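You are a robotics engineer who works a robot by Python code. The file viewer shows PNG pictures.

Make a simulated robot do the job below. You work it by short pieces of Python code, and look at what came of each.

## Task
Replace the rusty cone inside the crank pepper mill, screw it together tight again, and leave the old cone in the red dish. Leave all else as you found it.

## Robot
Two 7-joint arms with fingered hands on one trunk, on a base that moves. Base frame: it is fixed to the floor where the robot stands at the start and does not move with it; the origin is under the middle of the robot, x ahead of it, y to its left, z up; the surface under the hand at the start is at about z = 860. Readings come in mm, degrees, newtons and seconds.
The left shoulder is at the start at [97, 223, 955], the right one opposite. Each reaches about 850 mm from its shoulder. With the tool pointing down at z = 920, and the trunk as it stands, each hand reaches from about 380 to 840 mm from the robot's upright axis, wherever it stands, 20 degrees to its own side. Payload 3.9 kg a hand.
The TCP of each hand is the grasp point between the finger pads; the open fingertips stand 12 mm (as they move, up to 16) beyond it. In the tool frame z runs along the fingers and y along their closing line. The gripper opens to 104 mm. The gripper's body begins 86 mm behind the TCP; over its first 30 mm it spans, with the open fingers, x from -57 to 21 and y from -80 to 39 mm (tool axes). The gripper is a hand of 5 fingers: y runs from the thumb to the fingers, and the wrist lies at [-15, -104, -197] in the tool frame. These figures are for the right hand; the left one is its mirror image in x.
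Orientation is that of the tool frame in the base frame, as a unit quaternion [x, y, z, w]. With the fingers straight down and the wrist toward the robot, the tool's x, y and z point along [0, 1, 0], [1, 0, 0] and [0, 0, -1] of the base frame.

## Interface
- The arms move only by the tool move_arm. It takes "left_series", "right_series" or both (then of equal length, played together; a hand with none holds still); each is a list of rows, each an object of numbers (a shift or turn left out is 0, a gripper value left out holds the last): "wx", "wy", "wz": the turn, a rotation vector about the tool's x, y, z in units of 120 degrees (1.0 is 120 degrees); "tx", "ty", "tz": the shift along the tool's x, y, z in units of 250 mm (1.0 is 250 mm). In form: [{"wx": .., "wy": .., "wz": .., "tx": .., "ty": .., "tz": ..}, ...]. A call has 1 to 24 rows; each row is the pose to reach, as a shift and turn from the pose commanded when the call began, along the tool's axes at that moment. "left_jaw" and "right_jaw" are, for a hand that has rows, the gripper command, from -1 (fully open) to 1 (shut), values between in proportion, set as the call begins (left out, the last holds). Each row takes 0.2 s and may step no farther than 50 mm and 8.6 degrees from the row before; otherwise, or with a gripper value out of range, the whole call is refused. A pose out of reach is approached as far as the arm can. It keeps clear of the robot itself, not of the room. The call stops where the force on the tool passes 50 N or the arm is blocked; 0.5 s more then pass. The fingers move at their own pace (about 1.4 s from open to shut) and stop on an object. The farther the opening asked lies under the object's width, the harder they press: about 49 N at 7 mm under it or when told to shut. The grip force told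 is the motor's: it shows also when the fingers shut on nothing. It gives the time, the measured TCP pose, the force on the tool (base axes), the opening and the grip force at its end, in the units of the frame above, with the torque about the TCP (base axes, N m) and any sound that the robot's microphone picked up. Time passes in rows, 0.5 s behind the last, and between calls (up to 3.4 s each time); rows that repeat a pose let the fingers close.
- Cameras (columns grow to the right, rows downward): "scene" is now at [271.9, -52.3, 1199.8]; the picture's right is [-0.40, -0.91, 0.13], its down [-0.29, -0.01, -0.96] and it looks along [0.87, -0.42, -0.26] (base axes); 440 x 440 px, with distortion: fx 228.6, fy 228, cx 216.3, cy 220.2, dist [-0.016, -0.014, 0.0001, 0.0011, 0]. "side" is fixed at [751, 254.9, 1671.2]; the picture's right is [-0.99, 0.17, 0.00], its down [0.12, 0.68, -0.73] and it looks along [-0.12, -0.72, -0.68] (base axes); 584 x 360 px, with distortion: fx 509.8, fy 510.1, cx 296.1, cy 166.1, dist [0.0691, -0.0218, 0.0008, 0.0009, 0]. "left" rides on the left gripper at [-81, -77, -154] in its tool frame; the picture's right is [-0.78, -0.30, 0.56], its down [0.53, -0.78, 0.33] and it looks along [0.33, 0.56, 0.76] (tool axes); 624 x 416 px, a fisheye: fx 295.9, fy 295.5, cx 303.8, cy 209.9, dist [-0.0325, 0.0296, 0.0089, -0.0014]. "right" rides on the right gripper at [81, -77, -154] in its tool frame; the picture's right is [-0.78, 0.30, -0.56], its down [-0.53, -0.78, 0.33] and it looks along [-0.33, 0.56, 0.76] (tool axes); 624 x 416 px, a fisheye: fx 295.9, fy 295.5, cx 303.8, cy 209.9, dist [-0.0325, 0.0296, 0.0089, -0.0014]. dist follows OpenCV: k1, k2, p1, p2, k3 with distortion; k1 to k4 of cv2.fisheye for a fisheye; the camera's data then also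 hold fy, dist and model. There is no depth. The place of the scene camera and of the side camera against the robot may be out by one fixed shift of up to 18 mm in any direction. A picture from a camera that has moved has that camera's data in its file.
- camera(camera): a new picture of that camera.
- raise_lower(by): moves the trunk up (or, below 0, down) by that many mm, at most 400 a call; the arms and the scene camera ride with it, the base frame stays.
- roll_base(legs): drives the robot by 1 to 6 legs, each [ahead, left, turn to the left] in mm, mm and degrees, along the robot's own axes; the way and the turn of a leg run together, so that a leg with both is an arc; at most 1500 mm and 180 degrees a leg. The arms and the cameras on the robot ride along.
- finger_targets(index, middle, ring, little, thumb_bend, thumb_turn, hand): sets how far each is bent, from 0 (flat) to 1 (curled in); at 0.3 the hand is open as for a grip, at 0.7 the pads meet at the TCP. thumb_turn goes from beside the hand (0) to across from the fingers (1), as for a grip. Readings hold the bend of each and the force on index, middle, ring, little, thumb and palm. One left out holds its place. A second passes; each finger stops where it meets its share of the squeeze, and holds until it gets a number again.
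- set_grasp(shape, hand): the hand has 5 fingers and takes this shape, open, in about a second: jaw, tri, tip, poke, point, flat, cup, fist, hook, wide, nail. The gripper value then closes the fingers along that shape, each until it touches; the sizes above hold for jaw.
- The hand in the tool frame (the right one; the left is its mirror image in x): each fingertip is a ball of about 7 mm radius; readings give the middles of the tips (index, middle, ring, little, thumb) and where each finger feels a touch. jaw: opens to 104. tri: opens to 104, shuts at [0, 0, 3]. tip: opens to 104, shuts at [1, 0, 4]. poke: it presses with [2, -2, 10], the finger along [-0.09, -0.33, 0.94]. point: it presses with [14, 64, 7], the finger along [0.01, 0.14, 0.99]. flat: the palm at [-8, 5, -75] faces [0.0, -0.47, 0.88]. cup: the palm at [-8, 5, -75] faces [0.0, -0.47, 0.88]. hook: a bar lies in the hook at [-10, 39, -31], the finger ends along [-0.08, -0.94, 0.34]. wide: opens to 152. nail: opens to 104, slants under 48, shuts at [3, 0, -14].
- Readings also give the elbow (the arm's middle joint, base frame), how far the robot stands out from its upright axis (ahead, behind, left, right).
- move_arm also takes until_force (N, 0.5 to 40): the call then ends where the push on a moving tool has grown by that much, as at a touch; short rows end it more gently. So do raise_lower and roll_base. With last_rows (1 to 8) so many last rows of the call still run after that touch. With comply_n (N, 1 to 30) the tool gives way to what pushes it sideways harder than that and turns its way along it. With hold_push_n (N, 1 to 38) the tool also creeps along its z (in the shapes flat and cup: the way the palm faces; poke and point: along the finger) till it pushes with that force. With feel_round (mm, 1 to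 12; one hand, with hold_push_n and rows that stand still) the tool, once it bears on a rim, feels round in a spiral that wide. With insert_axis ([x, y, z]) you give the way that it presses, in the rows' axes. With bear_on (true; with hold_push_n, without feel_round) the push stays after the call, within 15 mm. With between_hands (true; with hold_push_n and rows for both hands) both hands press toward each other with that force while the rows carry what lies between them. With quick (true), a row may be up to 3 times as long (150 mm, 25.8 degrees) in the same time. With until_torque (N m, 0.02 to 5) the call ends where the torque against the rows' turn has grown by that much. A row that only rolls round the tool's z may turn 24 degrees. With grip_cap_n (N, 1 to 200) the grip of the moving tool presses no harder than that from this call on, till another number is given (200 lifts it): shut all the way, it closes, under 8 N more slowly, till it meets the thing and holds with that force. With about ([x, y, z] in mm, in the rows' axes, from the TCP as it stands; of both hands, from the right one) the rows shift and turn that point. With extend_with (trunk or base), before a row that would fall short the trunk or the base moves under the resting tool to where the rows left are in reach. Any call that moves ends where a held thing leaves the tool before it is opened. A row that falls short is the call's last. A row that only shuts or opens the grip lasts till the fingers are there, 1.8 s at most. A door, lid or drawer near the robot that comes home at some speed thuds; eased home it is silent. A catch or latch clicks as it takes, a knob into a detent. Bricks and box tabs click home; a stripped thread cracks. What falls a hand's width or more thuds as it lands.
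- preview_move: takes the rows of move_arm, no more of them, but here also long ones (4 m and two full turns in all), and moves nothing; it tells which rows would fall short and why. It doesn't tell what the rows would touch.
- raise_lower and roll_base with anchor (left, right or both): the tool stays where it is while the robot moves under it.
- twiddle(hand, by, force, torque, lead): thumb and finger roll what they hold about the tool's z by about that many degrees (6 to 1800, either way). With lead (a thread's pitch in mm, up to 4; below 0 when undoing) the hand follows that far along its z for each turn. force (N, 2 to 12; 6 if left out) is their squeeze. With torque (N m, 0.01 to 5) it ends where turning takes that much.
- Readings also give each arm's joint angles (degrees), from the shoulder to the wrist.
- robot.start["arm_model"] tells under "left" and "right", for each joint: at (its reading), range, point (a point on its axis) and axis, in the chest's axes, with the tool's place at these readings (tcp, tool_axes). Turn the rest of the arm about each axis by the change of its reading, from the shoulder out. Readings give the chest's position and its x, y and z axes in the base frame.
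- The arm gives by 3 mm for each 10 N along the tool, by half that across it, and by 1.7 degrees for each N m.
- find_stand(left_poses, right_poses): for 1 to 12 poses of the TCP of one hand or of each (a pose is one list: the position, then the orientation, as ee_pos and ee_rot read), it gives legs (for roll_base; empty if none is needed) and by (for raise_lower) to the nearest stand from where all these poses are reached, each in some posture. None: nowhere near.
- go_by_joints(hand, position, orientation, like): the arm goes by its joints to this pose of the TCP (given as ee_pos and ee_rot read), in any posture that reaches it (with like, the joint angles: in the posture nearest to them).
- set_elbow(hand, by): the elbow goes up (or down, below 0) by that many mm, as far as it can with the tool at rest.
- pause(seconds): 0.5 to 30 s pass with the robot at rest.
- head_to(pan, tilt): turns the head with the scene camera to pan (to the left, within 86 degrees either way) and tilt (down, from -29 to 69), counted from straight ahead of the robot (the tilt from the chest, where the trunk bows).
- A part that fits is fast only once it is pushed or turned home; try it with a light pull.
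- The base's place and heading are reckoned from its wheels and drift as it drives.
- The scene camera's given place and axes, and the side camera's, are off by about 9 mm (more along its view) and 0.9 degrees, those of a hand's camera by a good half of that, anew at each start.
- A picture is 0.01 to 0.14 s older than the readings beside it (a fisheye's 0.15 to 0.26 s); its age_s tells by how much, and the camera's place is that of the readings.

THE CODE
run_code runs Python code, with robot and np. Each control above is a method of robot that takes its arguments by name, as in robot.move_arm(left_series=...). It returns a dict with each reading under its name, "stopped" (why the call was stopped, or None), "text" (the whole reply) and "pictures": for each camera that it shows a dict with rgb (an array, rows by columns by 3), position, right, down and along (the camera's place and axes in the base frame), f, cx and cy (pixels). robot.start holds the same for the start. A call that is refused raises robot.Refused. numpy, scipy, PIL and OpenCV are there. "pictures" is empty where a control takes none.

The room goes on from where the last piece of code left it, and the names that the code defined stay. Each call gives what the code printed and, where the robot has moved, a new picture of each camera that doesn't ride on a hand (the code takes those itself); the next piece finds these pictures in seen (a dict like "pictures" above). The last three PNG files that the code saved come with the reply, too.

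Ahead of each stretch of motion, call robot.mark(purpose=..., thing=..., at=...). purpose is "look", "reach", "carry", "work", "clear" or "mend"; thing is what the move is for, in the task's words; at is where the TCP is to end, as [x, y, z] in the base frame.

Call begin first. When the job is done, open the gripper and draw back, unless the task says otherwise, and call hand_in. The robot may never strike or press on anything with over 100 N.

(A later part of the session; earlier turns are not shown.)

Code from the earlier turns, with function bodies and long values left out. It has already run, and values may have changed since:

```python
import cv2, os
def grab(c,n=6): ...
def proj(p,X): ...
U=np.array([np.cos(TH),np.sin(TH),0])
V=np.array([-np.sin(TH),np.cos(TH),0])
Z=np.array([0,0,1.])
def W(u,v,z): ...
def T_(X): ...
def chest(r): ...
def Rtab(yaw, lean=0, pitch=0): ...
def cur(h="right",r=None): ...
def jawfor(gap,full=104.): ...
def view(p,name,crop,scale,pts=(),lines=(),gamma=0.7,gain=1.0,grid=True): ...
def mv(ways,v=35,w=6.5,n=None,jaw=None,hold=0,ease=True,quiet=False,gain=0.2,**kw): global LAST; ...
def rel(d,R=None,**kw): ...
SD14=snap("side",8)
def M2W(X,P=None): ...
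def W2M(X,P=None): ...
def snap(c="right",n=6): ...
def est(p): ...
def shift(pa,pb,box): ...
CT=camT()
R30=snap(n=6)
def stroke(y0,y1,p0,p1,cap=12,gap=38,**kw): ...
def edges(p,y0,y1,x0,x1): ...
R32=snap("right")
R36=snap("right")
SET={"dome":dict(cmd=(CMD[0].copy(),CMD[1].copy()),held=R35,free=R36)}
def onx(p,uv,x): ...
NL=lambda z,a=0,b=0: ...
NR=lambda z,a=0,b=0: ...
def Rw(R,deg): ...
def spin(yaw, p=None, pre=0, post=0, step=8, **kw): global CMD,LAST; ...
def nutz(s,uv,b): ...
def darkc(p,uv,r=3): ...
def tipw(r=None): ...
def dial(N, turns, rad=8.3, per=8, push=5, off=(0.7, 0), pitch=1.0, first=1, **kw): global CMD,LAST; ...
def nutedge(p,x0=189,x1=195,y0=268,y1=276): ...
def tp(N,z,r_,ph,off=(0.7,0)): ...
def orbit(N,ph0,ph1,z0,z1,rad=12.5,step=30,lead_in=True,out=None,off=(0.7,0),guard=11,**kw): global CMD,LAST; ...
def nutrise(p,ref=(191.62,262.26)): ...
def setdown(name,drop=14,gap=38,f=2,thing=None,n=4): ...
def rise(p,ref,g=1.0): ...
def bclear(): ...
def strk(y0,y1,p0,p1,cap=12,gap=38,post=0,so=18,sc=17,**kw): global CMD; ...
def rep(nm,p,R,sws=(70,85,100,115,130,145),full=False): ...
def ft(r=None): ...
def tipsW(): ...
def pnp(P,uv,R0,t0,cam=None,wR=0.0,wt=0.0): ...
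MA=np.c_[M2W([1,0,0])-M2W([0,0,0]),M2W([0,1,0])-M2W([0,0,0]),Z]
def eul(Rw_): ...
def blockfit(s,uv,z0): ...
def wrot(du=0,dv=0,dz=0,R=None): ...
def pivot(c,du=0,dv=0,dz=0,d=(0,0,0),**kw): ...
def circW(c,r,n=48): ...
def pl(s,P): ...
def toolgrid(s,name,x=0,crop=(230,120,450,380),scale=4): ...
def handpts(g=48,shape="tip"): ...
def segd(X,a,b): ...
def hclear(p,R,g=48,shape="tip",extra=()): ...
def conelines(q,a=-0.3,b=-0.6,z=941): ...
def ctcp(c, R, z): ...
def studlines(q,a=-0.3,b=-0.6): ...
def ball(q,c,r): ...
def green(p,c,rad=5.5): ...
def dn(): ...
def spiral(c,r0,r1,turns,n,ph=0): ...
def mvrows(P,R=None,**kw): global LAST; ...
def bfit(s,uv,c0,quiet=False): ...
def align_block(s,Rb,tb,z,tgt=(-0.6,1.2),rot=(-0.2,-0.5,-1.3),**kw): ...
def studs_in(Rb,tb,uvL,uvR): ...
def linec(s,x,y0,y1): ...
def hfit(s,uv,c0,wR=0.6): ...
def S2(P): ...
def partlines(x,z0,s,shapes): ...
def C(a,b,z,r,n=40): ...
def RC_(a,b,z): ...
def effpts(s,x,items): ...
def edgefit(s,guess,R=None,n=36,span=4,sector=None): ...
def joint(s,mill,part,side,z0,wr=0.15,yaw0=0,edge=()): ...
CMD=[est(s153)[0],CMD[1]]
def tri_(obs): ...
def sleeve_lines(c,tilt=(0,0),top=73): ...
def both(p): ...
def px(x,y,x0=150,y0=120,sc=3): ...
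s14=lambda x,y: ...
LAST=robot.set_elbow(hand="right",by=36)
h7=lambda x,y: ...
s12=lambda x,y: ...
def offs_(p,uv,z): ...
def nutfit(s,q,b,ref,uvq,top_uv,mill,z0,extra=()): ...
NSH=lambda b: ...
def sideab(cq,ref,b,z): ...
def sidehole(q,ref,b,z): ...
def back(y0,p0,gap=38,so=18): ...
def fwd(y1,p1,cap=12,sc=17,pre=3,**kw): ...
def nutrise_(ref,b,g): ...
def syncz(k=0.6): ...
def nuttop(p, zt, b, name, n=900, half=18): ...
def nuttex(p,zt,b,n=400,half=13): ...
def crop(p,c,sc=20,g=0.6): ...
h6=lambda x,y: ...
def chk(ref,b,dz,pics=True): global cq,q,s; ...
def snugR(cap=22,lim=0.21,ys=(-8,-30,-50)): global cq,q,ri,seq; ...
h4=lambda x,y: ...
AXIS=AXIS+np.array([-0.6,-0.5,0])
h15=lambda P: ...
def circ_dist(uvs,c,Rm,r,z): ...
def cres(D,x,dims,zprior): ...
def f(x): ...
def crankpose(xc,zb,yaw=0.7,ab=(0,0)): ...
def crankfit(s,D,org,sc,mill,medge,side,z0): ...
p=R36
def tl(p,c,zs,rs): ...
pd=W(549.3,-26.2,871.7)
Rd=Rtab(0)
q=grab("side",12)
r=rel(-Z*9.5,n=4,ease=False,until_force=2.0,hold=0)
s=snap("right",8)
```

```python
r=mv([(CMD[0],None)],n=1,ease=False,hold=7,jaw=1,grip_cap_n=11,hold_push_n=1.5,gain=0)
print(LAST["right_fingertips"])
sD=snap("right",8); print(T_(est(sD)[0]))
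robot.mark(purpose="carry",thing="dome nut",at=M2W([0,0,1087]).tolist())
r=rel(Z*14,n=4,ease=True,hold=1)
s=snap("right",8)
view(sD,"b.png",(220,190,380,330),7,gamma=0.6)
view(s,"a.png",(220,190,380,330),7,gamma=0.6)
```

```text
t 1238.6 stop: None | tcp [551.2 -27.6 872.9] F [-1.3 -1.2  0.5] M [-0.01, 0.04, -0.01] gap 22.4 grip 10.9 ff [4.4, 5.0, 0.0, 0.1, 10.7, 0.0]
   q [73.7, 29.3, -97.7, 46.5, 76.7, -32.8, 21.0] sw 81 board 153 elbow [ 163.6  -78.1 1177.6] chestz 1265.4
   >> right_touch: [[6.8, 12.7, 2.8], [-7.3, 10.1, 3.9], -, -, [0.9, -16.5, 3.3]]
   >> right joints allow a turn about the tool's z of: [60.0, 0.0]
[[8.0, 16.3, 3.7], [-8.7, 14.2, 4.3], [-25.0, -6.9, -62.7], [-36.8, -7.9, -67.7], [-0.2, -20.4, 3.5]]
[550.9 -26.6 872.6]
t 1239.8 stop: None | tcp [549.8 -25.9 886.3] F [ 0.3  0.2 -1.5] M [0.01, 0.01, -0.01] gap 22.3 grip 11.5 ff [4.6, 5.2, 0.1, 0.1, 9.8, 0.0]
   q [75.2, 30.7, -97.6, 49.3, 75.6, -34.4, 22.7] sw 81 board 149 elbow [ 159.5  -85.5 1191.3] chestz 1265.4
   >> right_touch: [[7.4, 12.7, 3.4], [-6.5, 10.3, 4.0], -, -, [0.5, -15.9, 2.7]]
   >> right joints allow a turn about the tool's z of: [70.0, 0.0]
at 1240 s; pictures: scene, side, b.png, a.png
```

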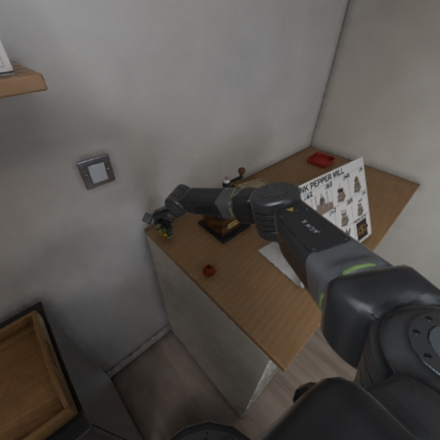

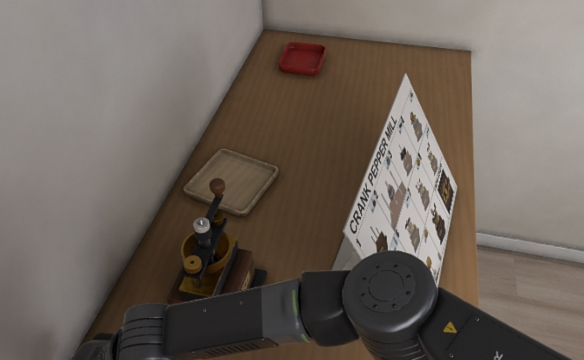

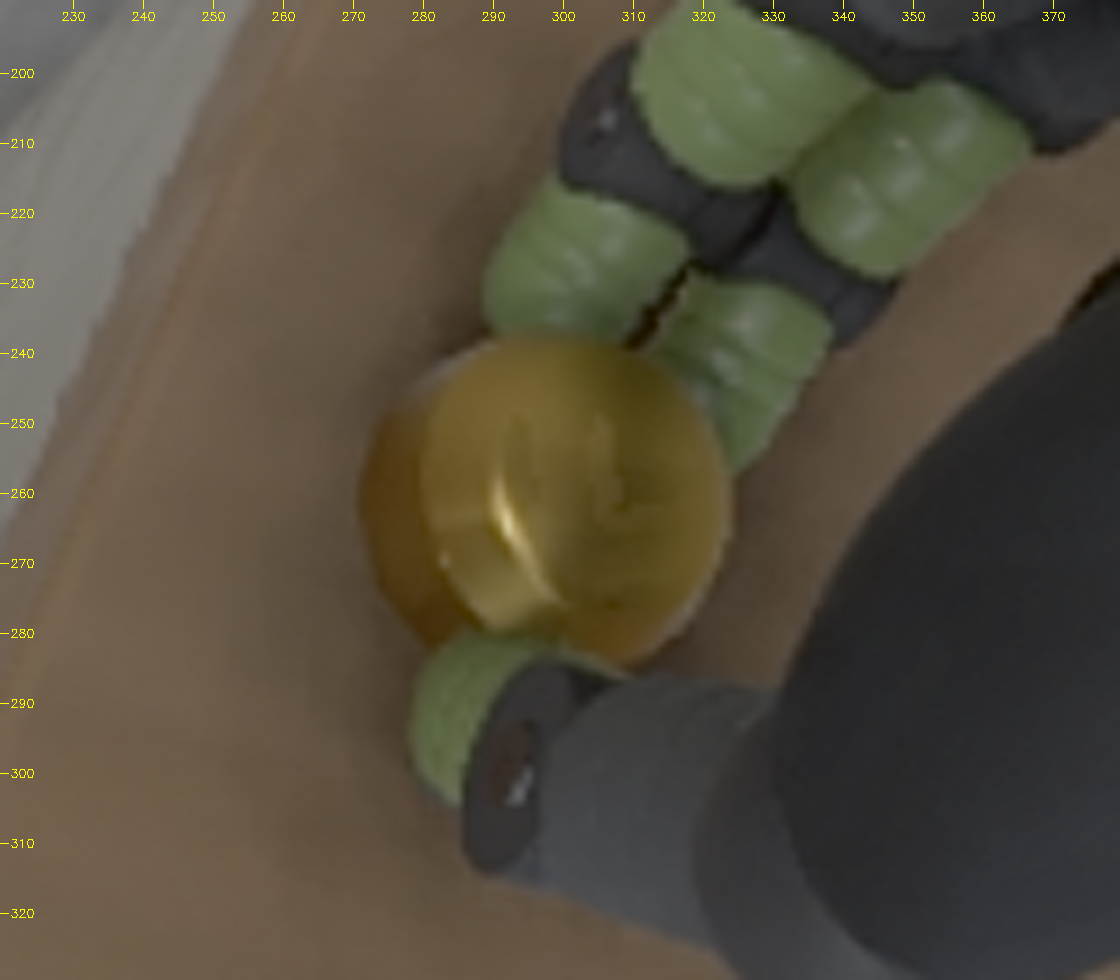

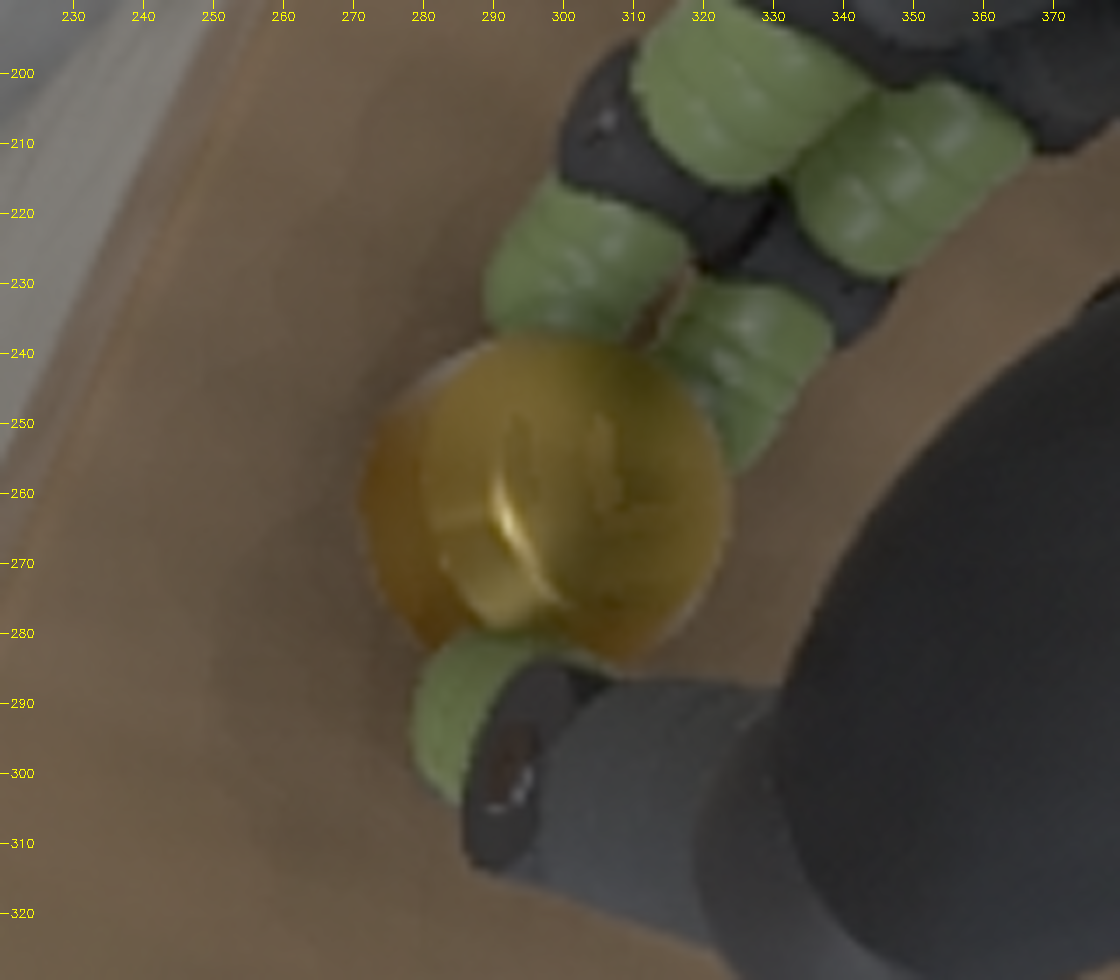

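```python
Rd=Rtab(8); offd=np.array([0.6,-1.0,13.2])
pk=M2W(AXIS+[0,0,1085.5])-Rd@offd; print(W2M(pk))
r=mv([(W(547,-28,980),None),(W(535,-55,1085),Rtab(2)),(W(495,-150,1122),Rtab(6)),(pk+Z*16+V*14+U*5,Rd),(pk,Rd)],v=30,hold=2)
s=snap("right",12); q=grab("side",12)
view(s,"a.png",(230,210,350,310),9,gamma=0.6)
view(q,"b.png",(170,170,240,260),12,gamma=0.55)
view(SD14,"c.png",(170,170,240,260),12,gamma=0.55)
print(W2M(est(s)[0]),W2M(CMD[0]))
```

```text
[   0.2   -1.6 1098.7]
t 1244.4 stop: None | tcp [ 461.4 -241.4 1097.3] F [-0.2 -0.1  0.1] M [-0.01, -0.02, -0.01] gap 22.2 grip 11.4 ff [4.5, 4.8, 0.0, 0.0, 9.6, 0.0]
   q [90.8, 56.1, -84.8, 50.5, 100.4, -59.8, -23.0] sw 95 board 151 elbow [  68.1 -186.1 1271.6] chestz 1267.8
   >> right_touch: [[7.8, 13.7, 3.4], [-6.9, 10.9, 4.1], -, -, [0.0, -16.1, 2.0]]
   >> right joints allow a turn about the tool's z of: [120.0, -20.0]
[  -0.    -2.7 1096.9] [   0.1   -1.9 1098.4]
at 1244 s; pictures: scene, side, a.png, b.png, c.png
```

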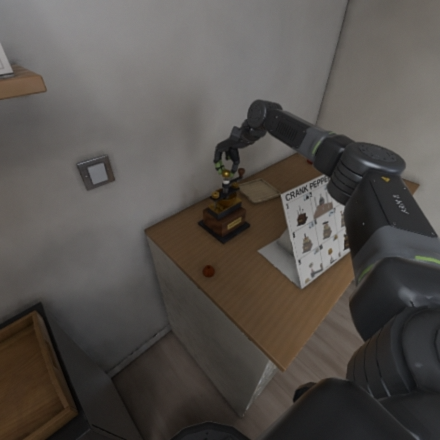

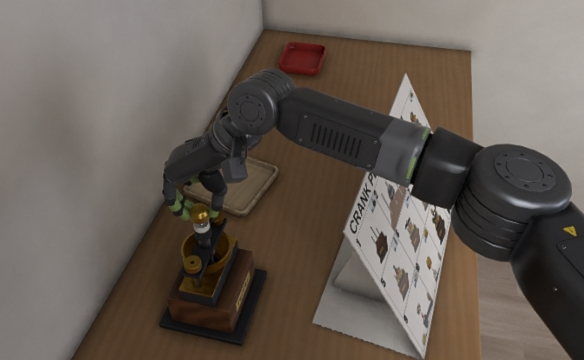

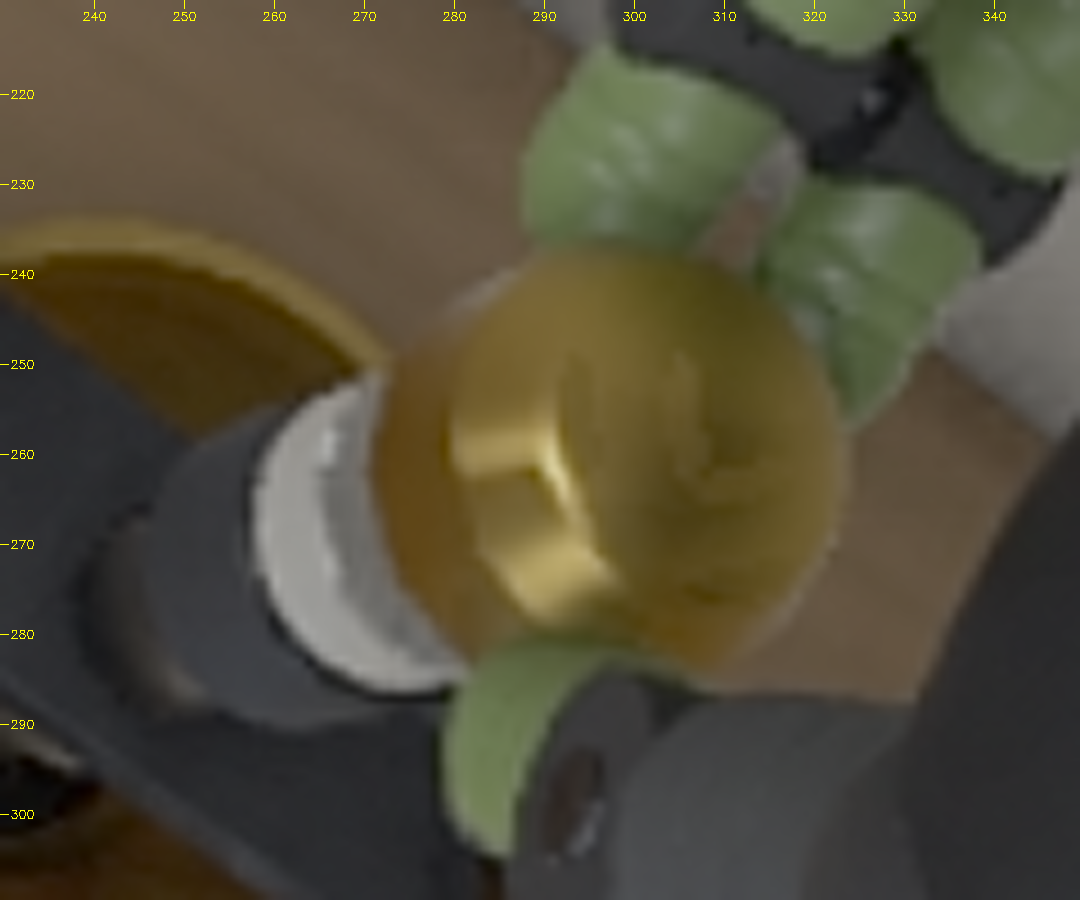

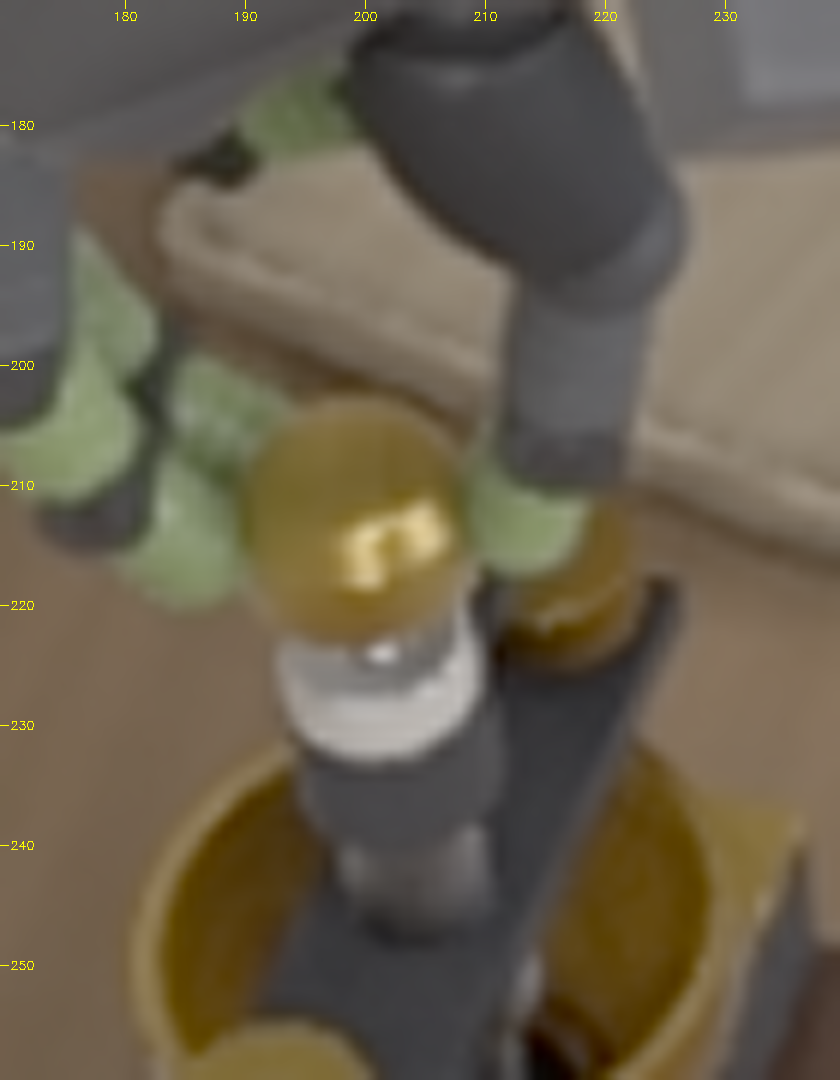

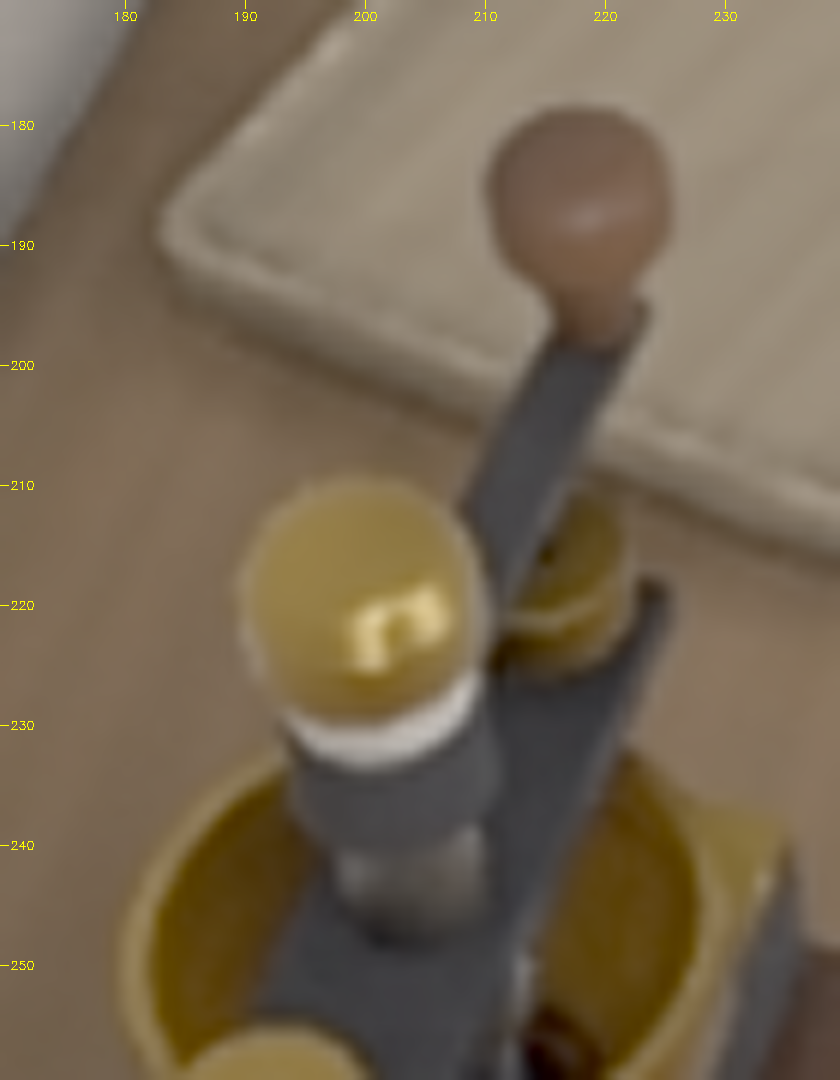

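```python
ms=shift(SD14,q,(178,238,232,256)); print("mill",ms)
def domeshift(q,guess):
    A=np.asarray(SD14["rgb"]).astype(np.float32); B=np.asarray(q["rgb"]).astype(np.float32); best=None
    X,Y=np.meshgrid(np.arange(192,208.1,0.5),np.arange(212,228.1,0.5)); m=np.hypot(X-200,Y-220)<7.5
    a=cv2.remap(A,X.astype(np.float32),Y.astype(np.float32),cv2.INTER_CUBIC)[m].ravel(); a=(a-a.mean())/a.std()
    for dx in np.arange(guess[0]-2.5,guess[0]+2.5,0.1):
        for dy in np.arange(guess[1]-2.5,guess[1]+2.5,0.1):
            b=cv2.remap(B,(X+dx).astype(np.float32),(Y+dy).astype(np.float32),cv2.INTER_CUBIC)[m].ravel(); c=(a*(b-b.mean())/b.std()).mean()
            if best is None or c>best[0]: best=(c,dx,dy)
    return np.array(best[1:]),best[0]
def domeab(q,zb):
    e=S2(M2W(AXIS+[0,0,zb+14]))-S2(M2W(AXIS+[0,0,1069.5+14])); d,c=domeshift(q,e+ms[0]); rel_=d-np.array(ms[0])
    J=np.c_[S2(M2W(AXIS+[1,0,1090]))-S2(M2W(AXIS+[0,0,1090])),S2(M2W(AXIS+[0,1,1090]))-S2(M2W(AXIS+[0,0,1090]))]
    ez=S2(M2W(AXIS+[0,0,1091]))-S2(M2W(AXIS+[0,0,1090]))
    return np.linalg.solve(J,rel_-e).round(2),round(float(rel_[1]/ez[1]),2),round(float(c),2)
print(domeab(q,1097.1-13.2),domeab(q,1097.1-14.2))
print("by tcp",W2M(est(s)[0]+est(s)[1]@offd)-AXIS)
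```

```text
mill ([0.6399999856948853, -0.18000000715255737], 0.971)
(array([-0.1, -0.2]), 14.63, 0.95) (array([ 0.4, -0.9]), 14.52, 0.95)
by tcp [  -0.2   -1.1 1083.7]
at 1244 s; pictures: none, as the robot has not moved
```

```python
r=rel(MA@np.array([0,0.2,-2.0]),n=1,ease=False,quiet=True)
r=rel(-Z*9.5,n=7,ease=False,until_force=2.0,hold=1)
def dchk():
    global s,q
    s=snap("right",8); q=grab("side",12); zt=(W2M(est(s)[0])[2]+W2M(cur()[0])[2])/2
    print("est",W2M(est(s)[0]),"cmd",W2M(CMD[0]),domeab(q,zt-13.2),domeab(q,zt-14.2),"by tcp",W2M(est(s)[0]+est(s)[1]@offd)-AXIS,ft())
    view(s,"a.png",(230,210,350,310),9,gamma=0.6); view(q,"b.png",(170,170,240,260),12,gamma=0.55)
dchk()
```

```text
t 1246.5 stop: stopped in row 5 (right hand): the force on the tool changed by as much as was asked; the commanded pose now lies on the row's line, as far along as the tool got | tcp [ 461.6 -240.4 1092. ] F [-0.1 -0.  -0.2] M [0.01, -0.03, 0.02] gap 22.3 grip 11.2 ff [5.0, 5.5, 0.0, 0.0, 10.4, 0.0]
   q [90.2, 56.3, -84.7, 51.2, 100.2, -59.2, -22.7] sw 95 board 148 elbow [  65.2 -187.8 1270. ] chestz 1267.8
   >> right_touch: [[8.9, 11.5, 3.9], [-6.9, 10.3, 3.5], -, -, [1.1, -15.8, 2.8]]
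   >> right joints allow a turn about the tool's z of: [110.0, -20.0]
   >> stopped in row 5 (right hand): the force on the tool changed by as much as was asked; the commanded pose now lies on the row's line, as far along as the tool got
est [  -0.4   -1.3 1091.7] cmd [   0.1   -1.7 1092. ] (array([-0.9,  1.6]), 7.11, 0.95) (array([-0.4,  0.7]), 7.23, 0.95) by tcp [  -0.5    0.3 1078.5] ([-0.1, -0.0, -0.2], [0.02, -0.02, 0.02])
at 1247 s; pictures: scene, side, a.png, b.png
```

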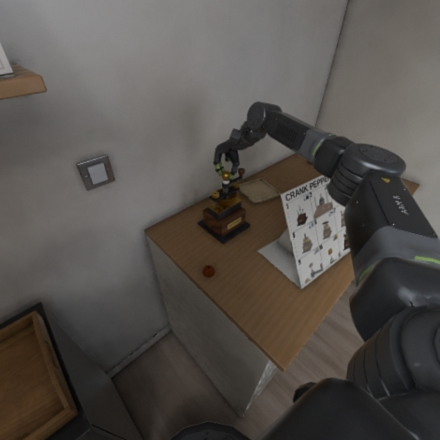

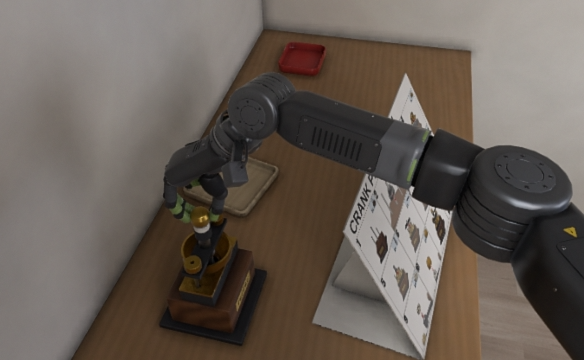

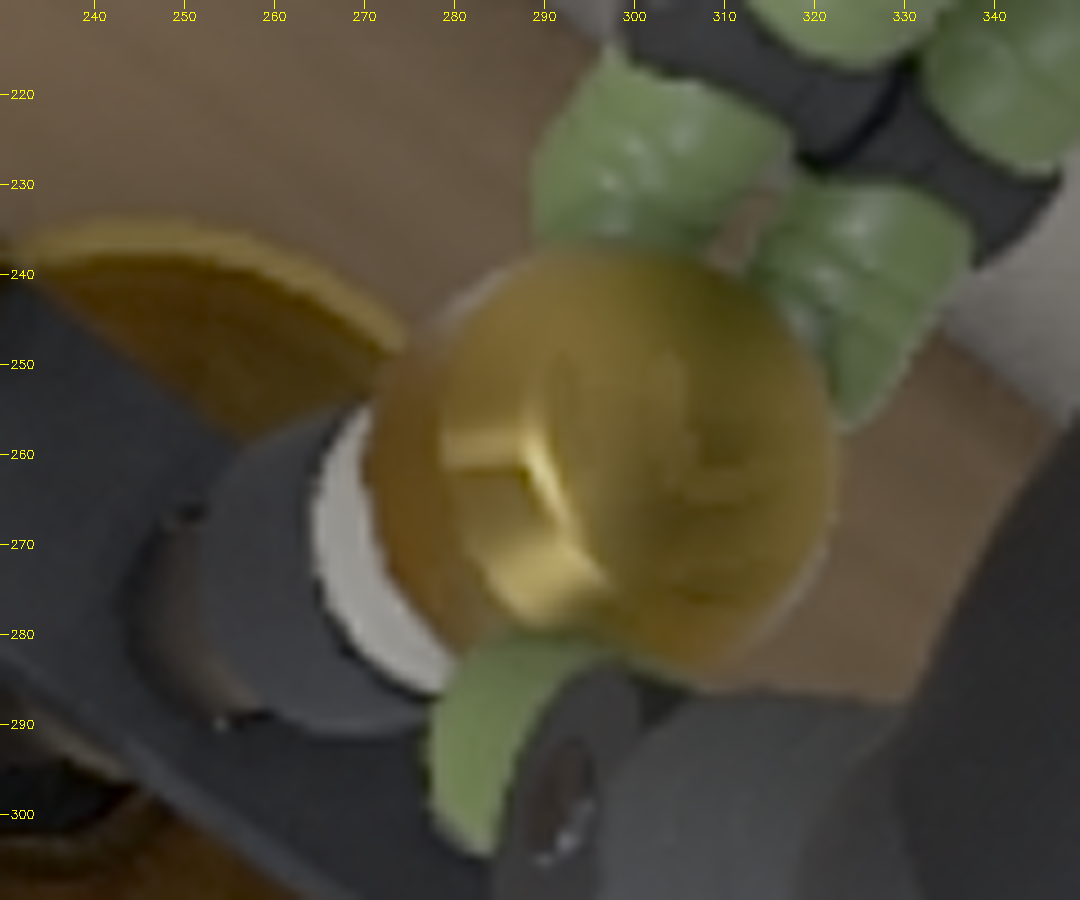

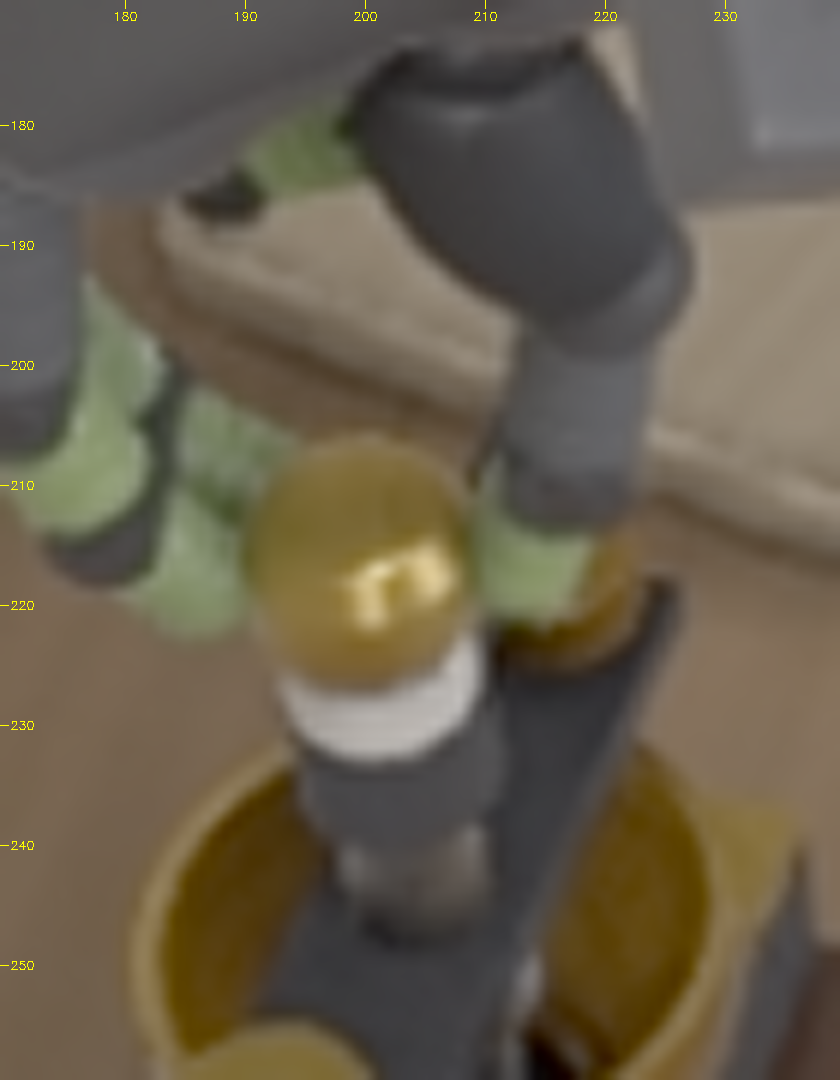

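```python
c=CMD[0].copy()
P=[c+MA@np.array(d) for d in [(0.1,-0.1,0),(0.2,-0.2,0),(0.3,-0.3,0),(0.3,-0.3,0),(0.3,-0.3,0),(0.3,-0.3,0)]]
r=mvrows(P,hold_push_n=2.0,insert_axis=dn())
dchk()
```

```text
t 1247.9 stop: None | tcp [ 461.7 -240.1 1091.7] F [0.4 0.9 1.6] M [-0.01, -0.01, 0.0] gap 22.1 grip 11.2 ff [5.0, 6.1, 0.0, 0.0, 10.6, 0.0]
   q [90.1, 56.3, -84.6, 51.1, 100.2, -59.2, -22.7] sw 95 board 148 elbow [  65.2 -187.8 1270. ] chestz 1267.8
   >> right_touch: [[8.1, 12.1, 3.4], [-7.5, 9.7, 3.4], -, -, [-0.5, -16.3, 2.5]]
   >> right joints allow a turn about the tool's z of: [110.0, -20.0]
est [  -0.3   -1.1 1091.5] cmd [   0.4   -2.  1091.7] (array([-0.6,  1.1]), 7.5, 0.95) (array([-0.2,  0.1]), 7.62, 0.95) by tcp [  -0.4    0.5 1078.3] ([0.4, 0.9, 1.6], [-0.01, -0.01, 0.0])
at 1248 s; pictures: scene, side, a.png, b.png
```

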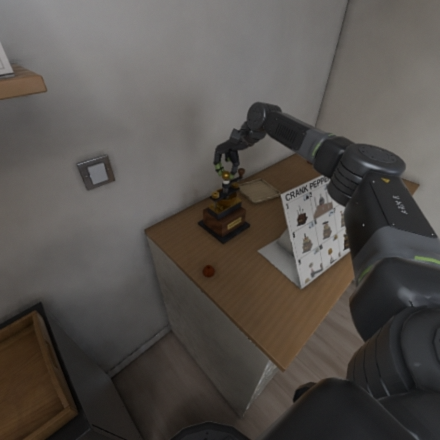

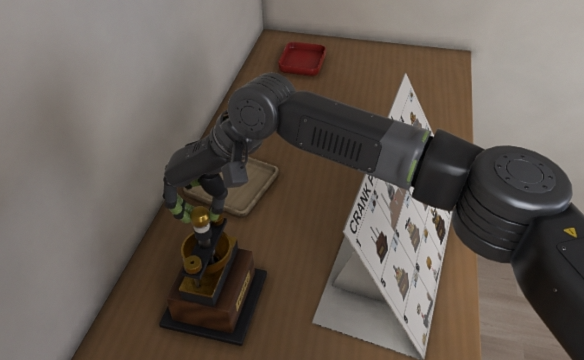

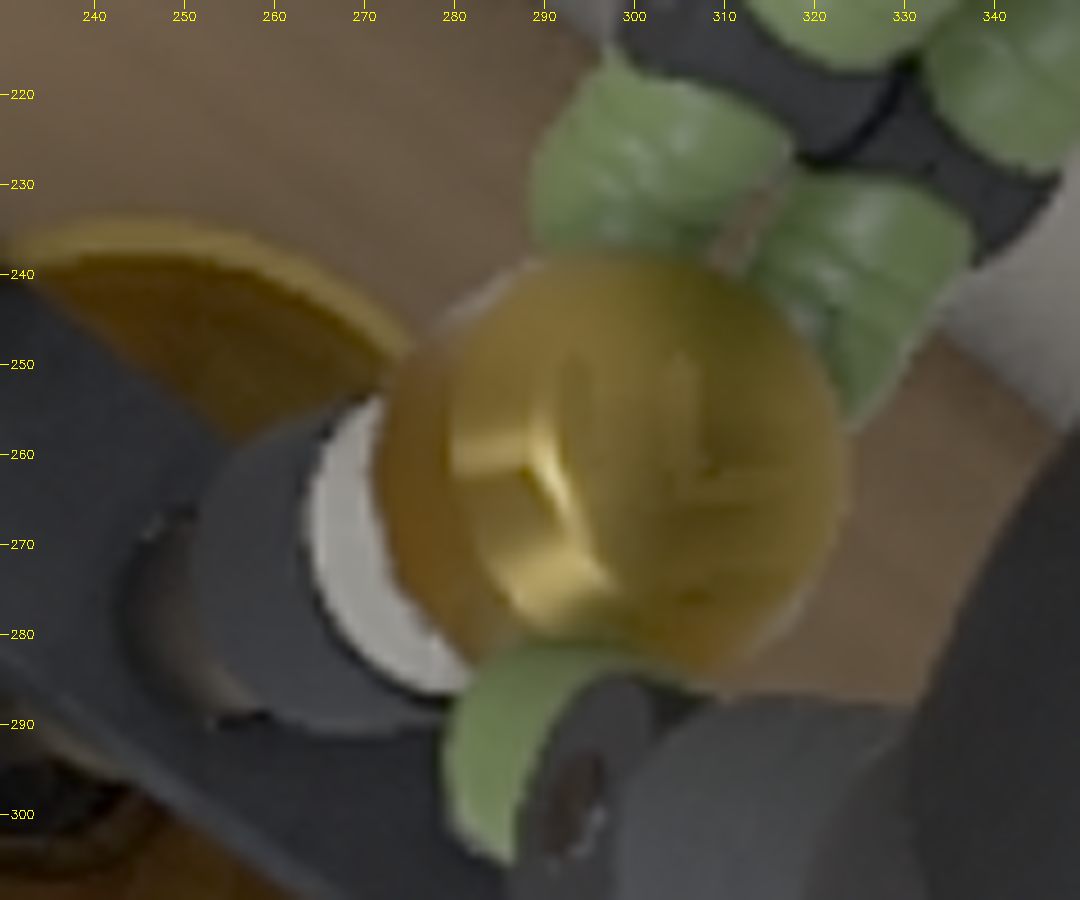

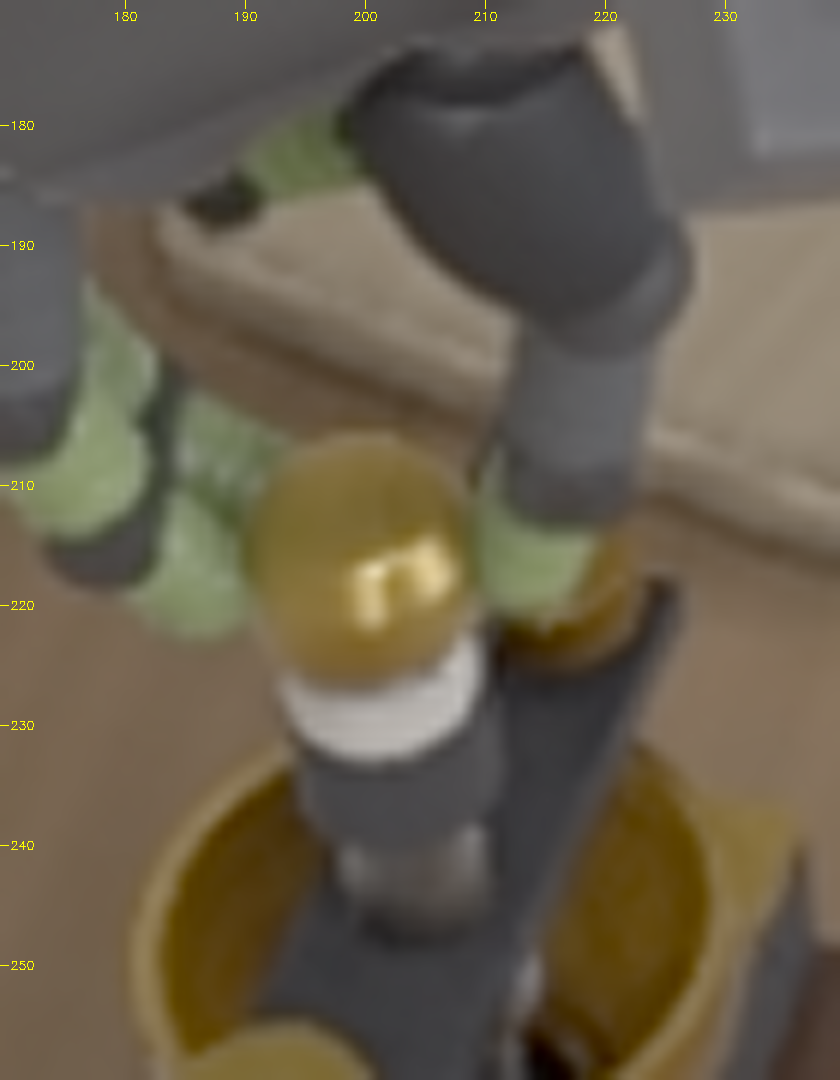

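```python
view(R32,"a.png",(230,210,350,310),9,gamma=0.6)
view(R30,"b.png",(230,210,350,310),9,gamma=0.6)
print(W2M(est(R32)[0]),W2M(est(R30)[0]))
```

```text
[  -0.6   -1.  1085.4] [  -0.9   -1.3 1079.4]
at 1248 s; pictures: a.png, b.png
```

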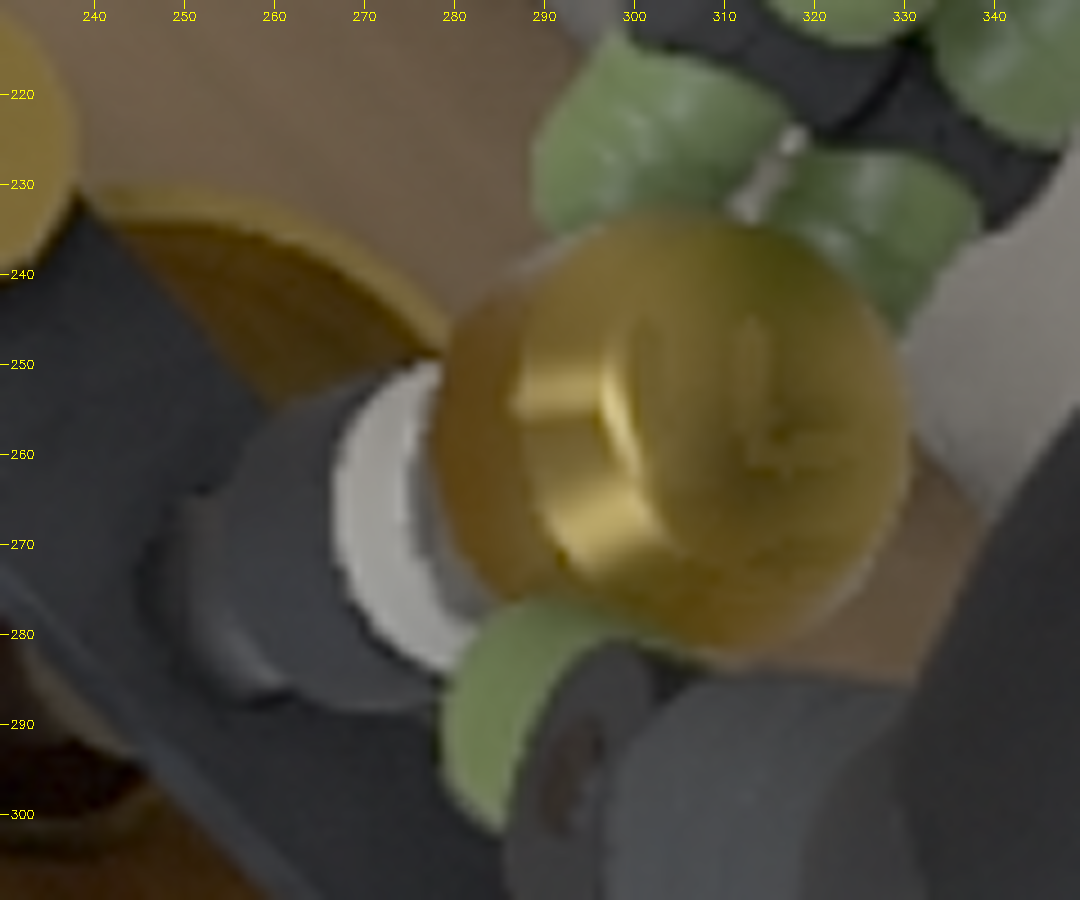

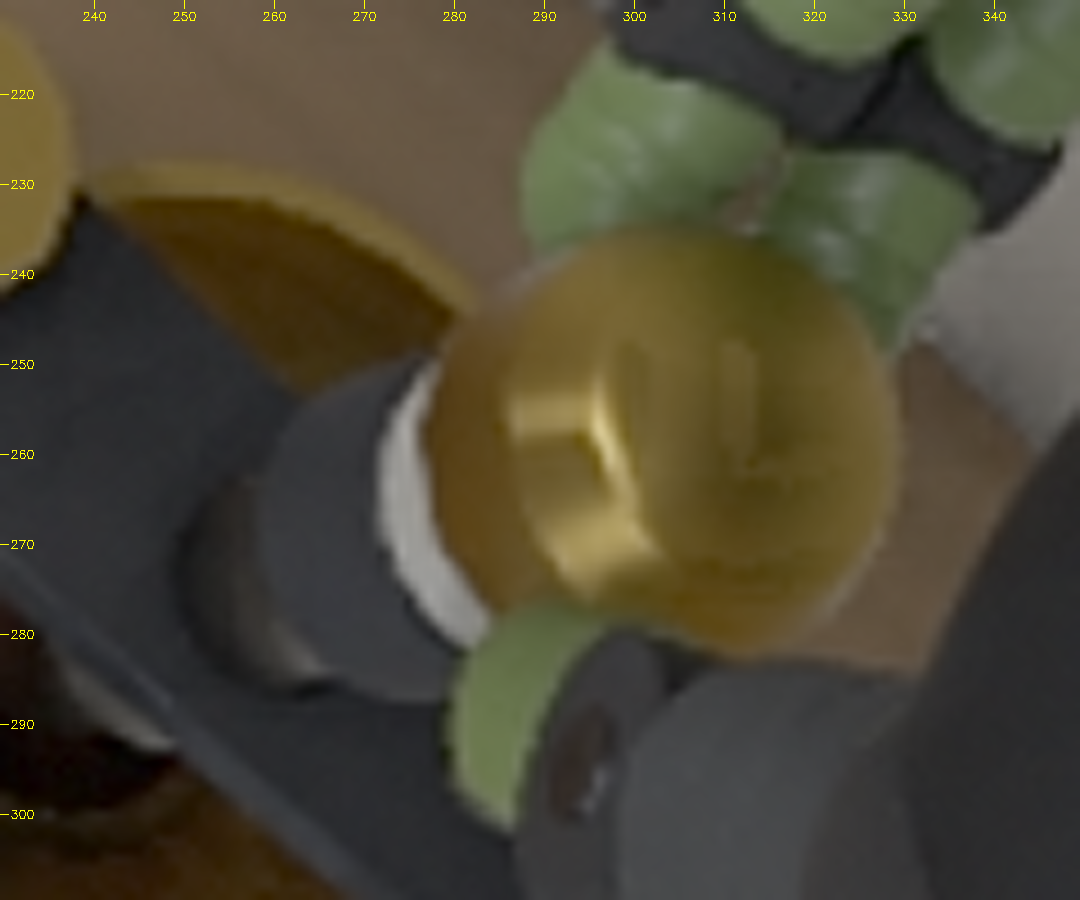

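```python
c=CMD[0].copy()
P=[c+MA@np.array([0.45*t,-t,0]) for t in (0.4,0.8,1.2,1.6,2.0,2.3,2.6,2.6,2.6)]
r=mvrows(P,hold_push_n=1.8,insert_axis=dn())
dchk()
```

```text
t 1249.9 stop: None | tcp [ 463.2 -242.1 1089. ] F [ 0.6  1.7 -1.3] M [0.03, 0.01, 0.0] gap 22.0 grip 11.2 ff [5.4, 5.4, 0.1, 0.0, 9.9, 0.0]
   q [89.7, 55.9, -84.4, 50.2, 100.5, -59.1, -23.5] sw 95 board 145 elbow [  68.  -188.1 1269.5] chestz 1267.8
   >> right_touch: [[7.2, 11.3, 4.4], [-6.8, 9.8, 4.0], -, -, [0.8, -15.9, 1.8]]
   >> right joints allow a turn about the tool's z of: [110.0, -20.0]
est [   1.5   -3.4 1088.6] cmd [   1.5   -4.6 1089.4] (array([ 0.4, -0.7]), 6.95, 0.96) (array([ 0.9, -1.6]), 7.08, 0.96) by tcp [   1.4   -1.8 1075.4] ([0.6, 1.7, -1.3], [0.02, 0.02, 0.0])
at 1250 s; pictures: scene, side, a.png, b.png
```

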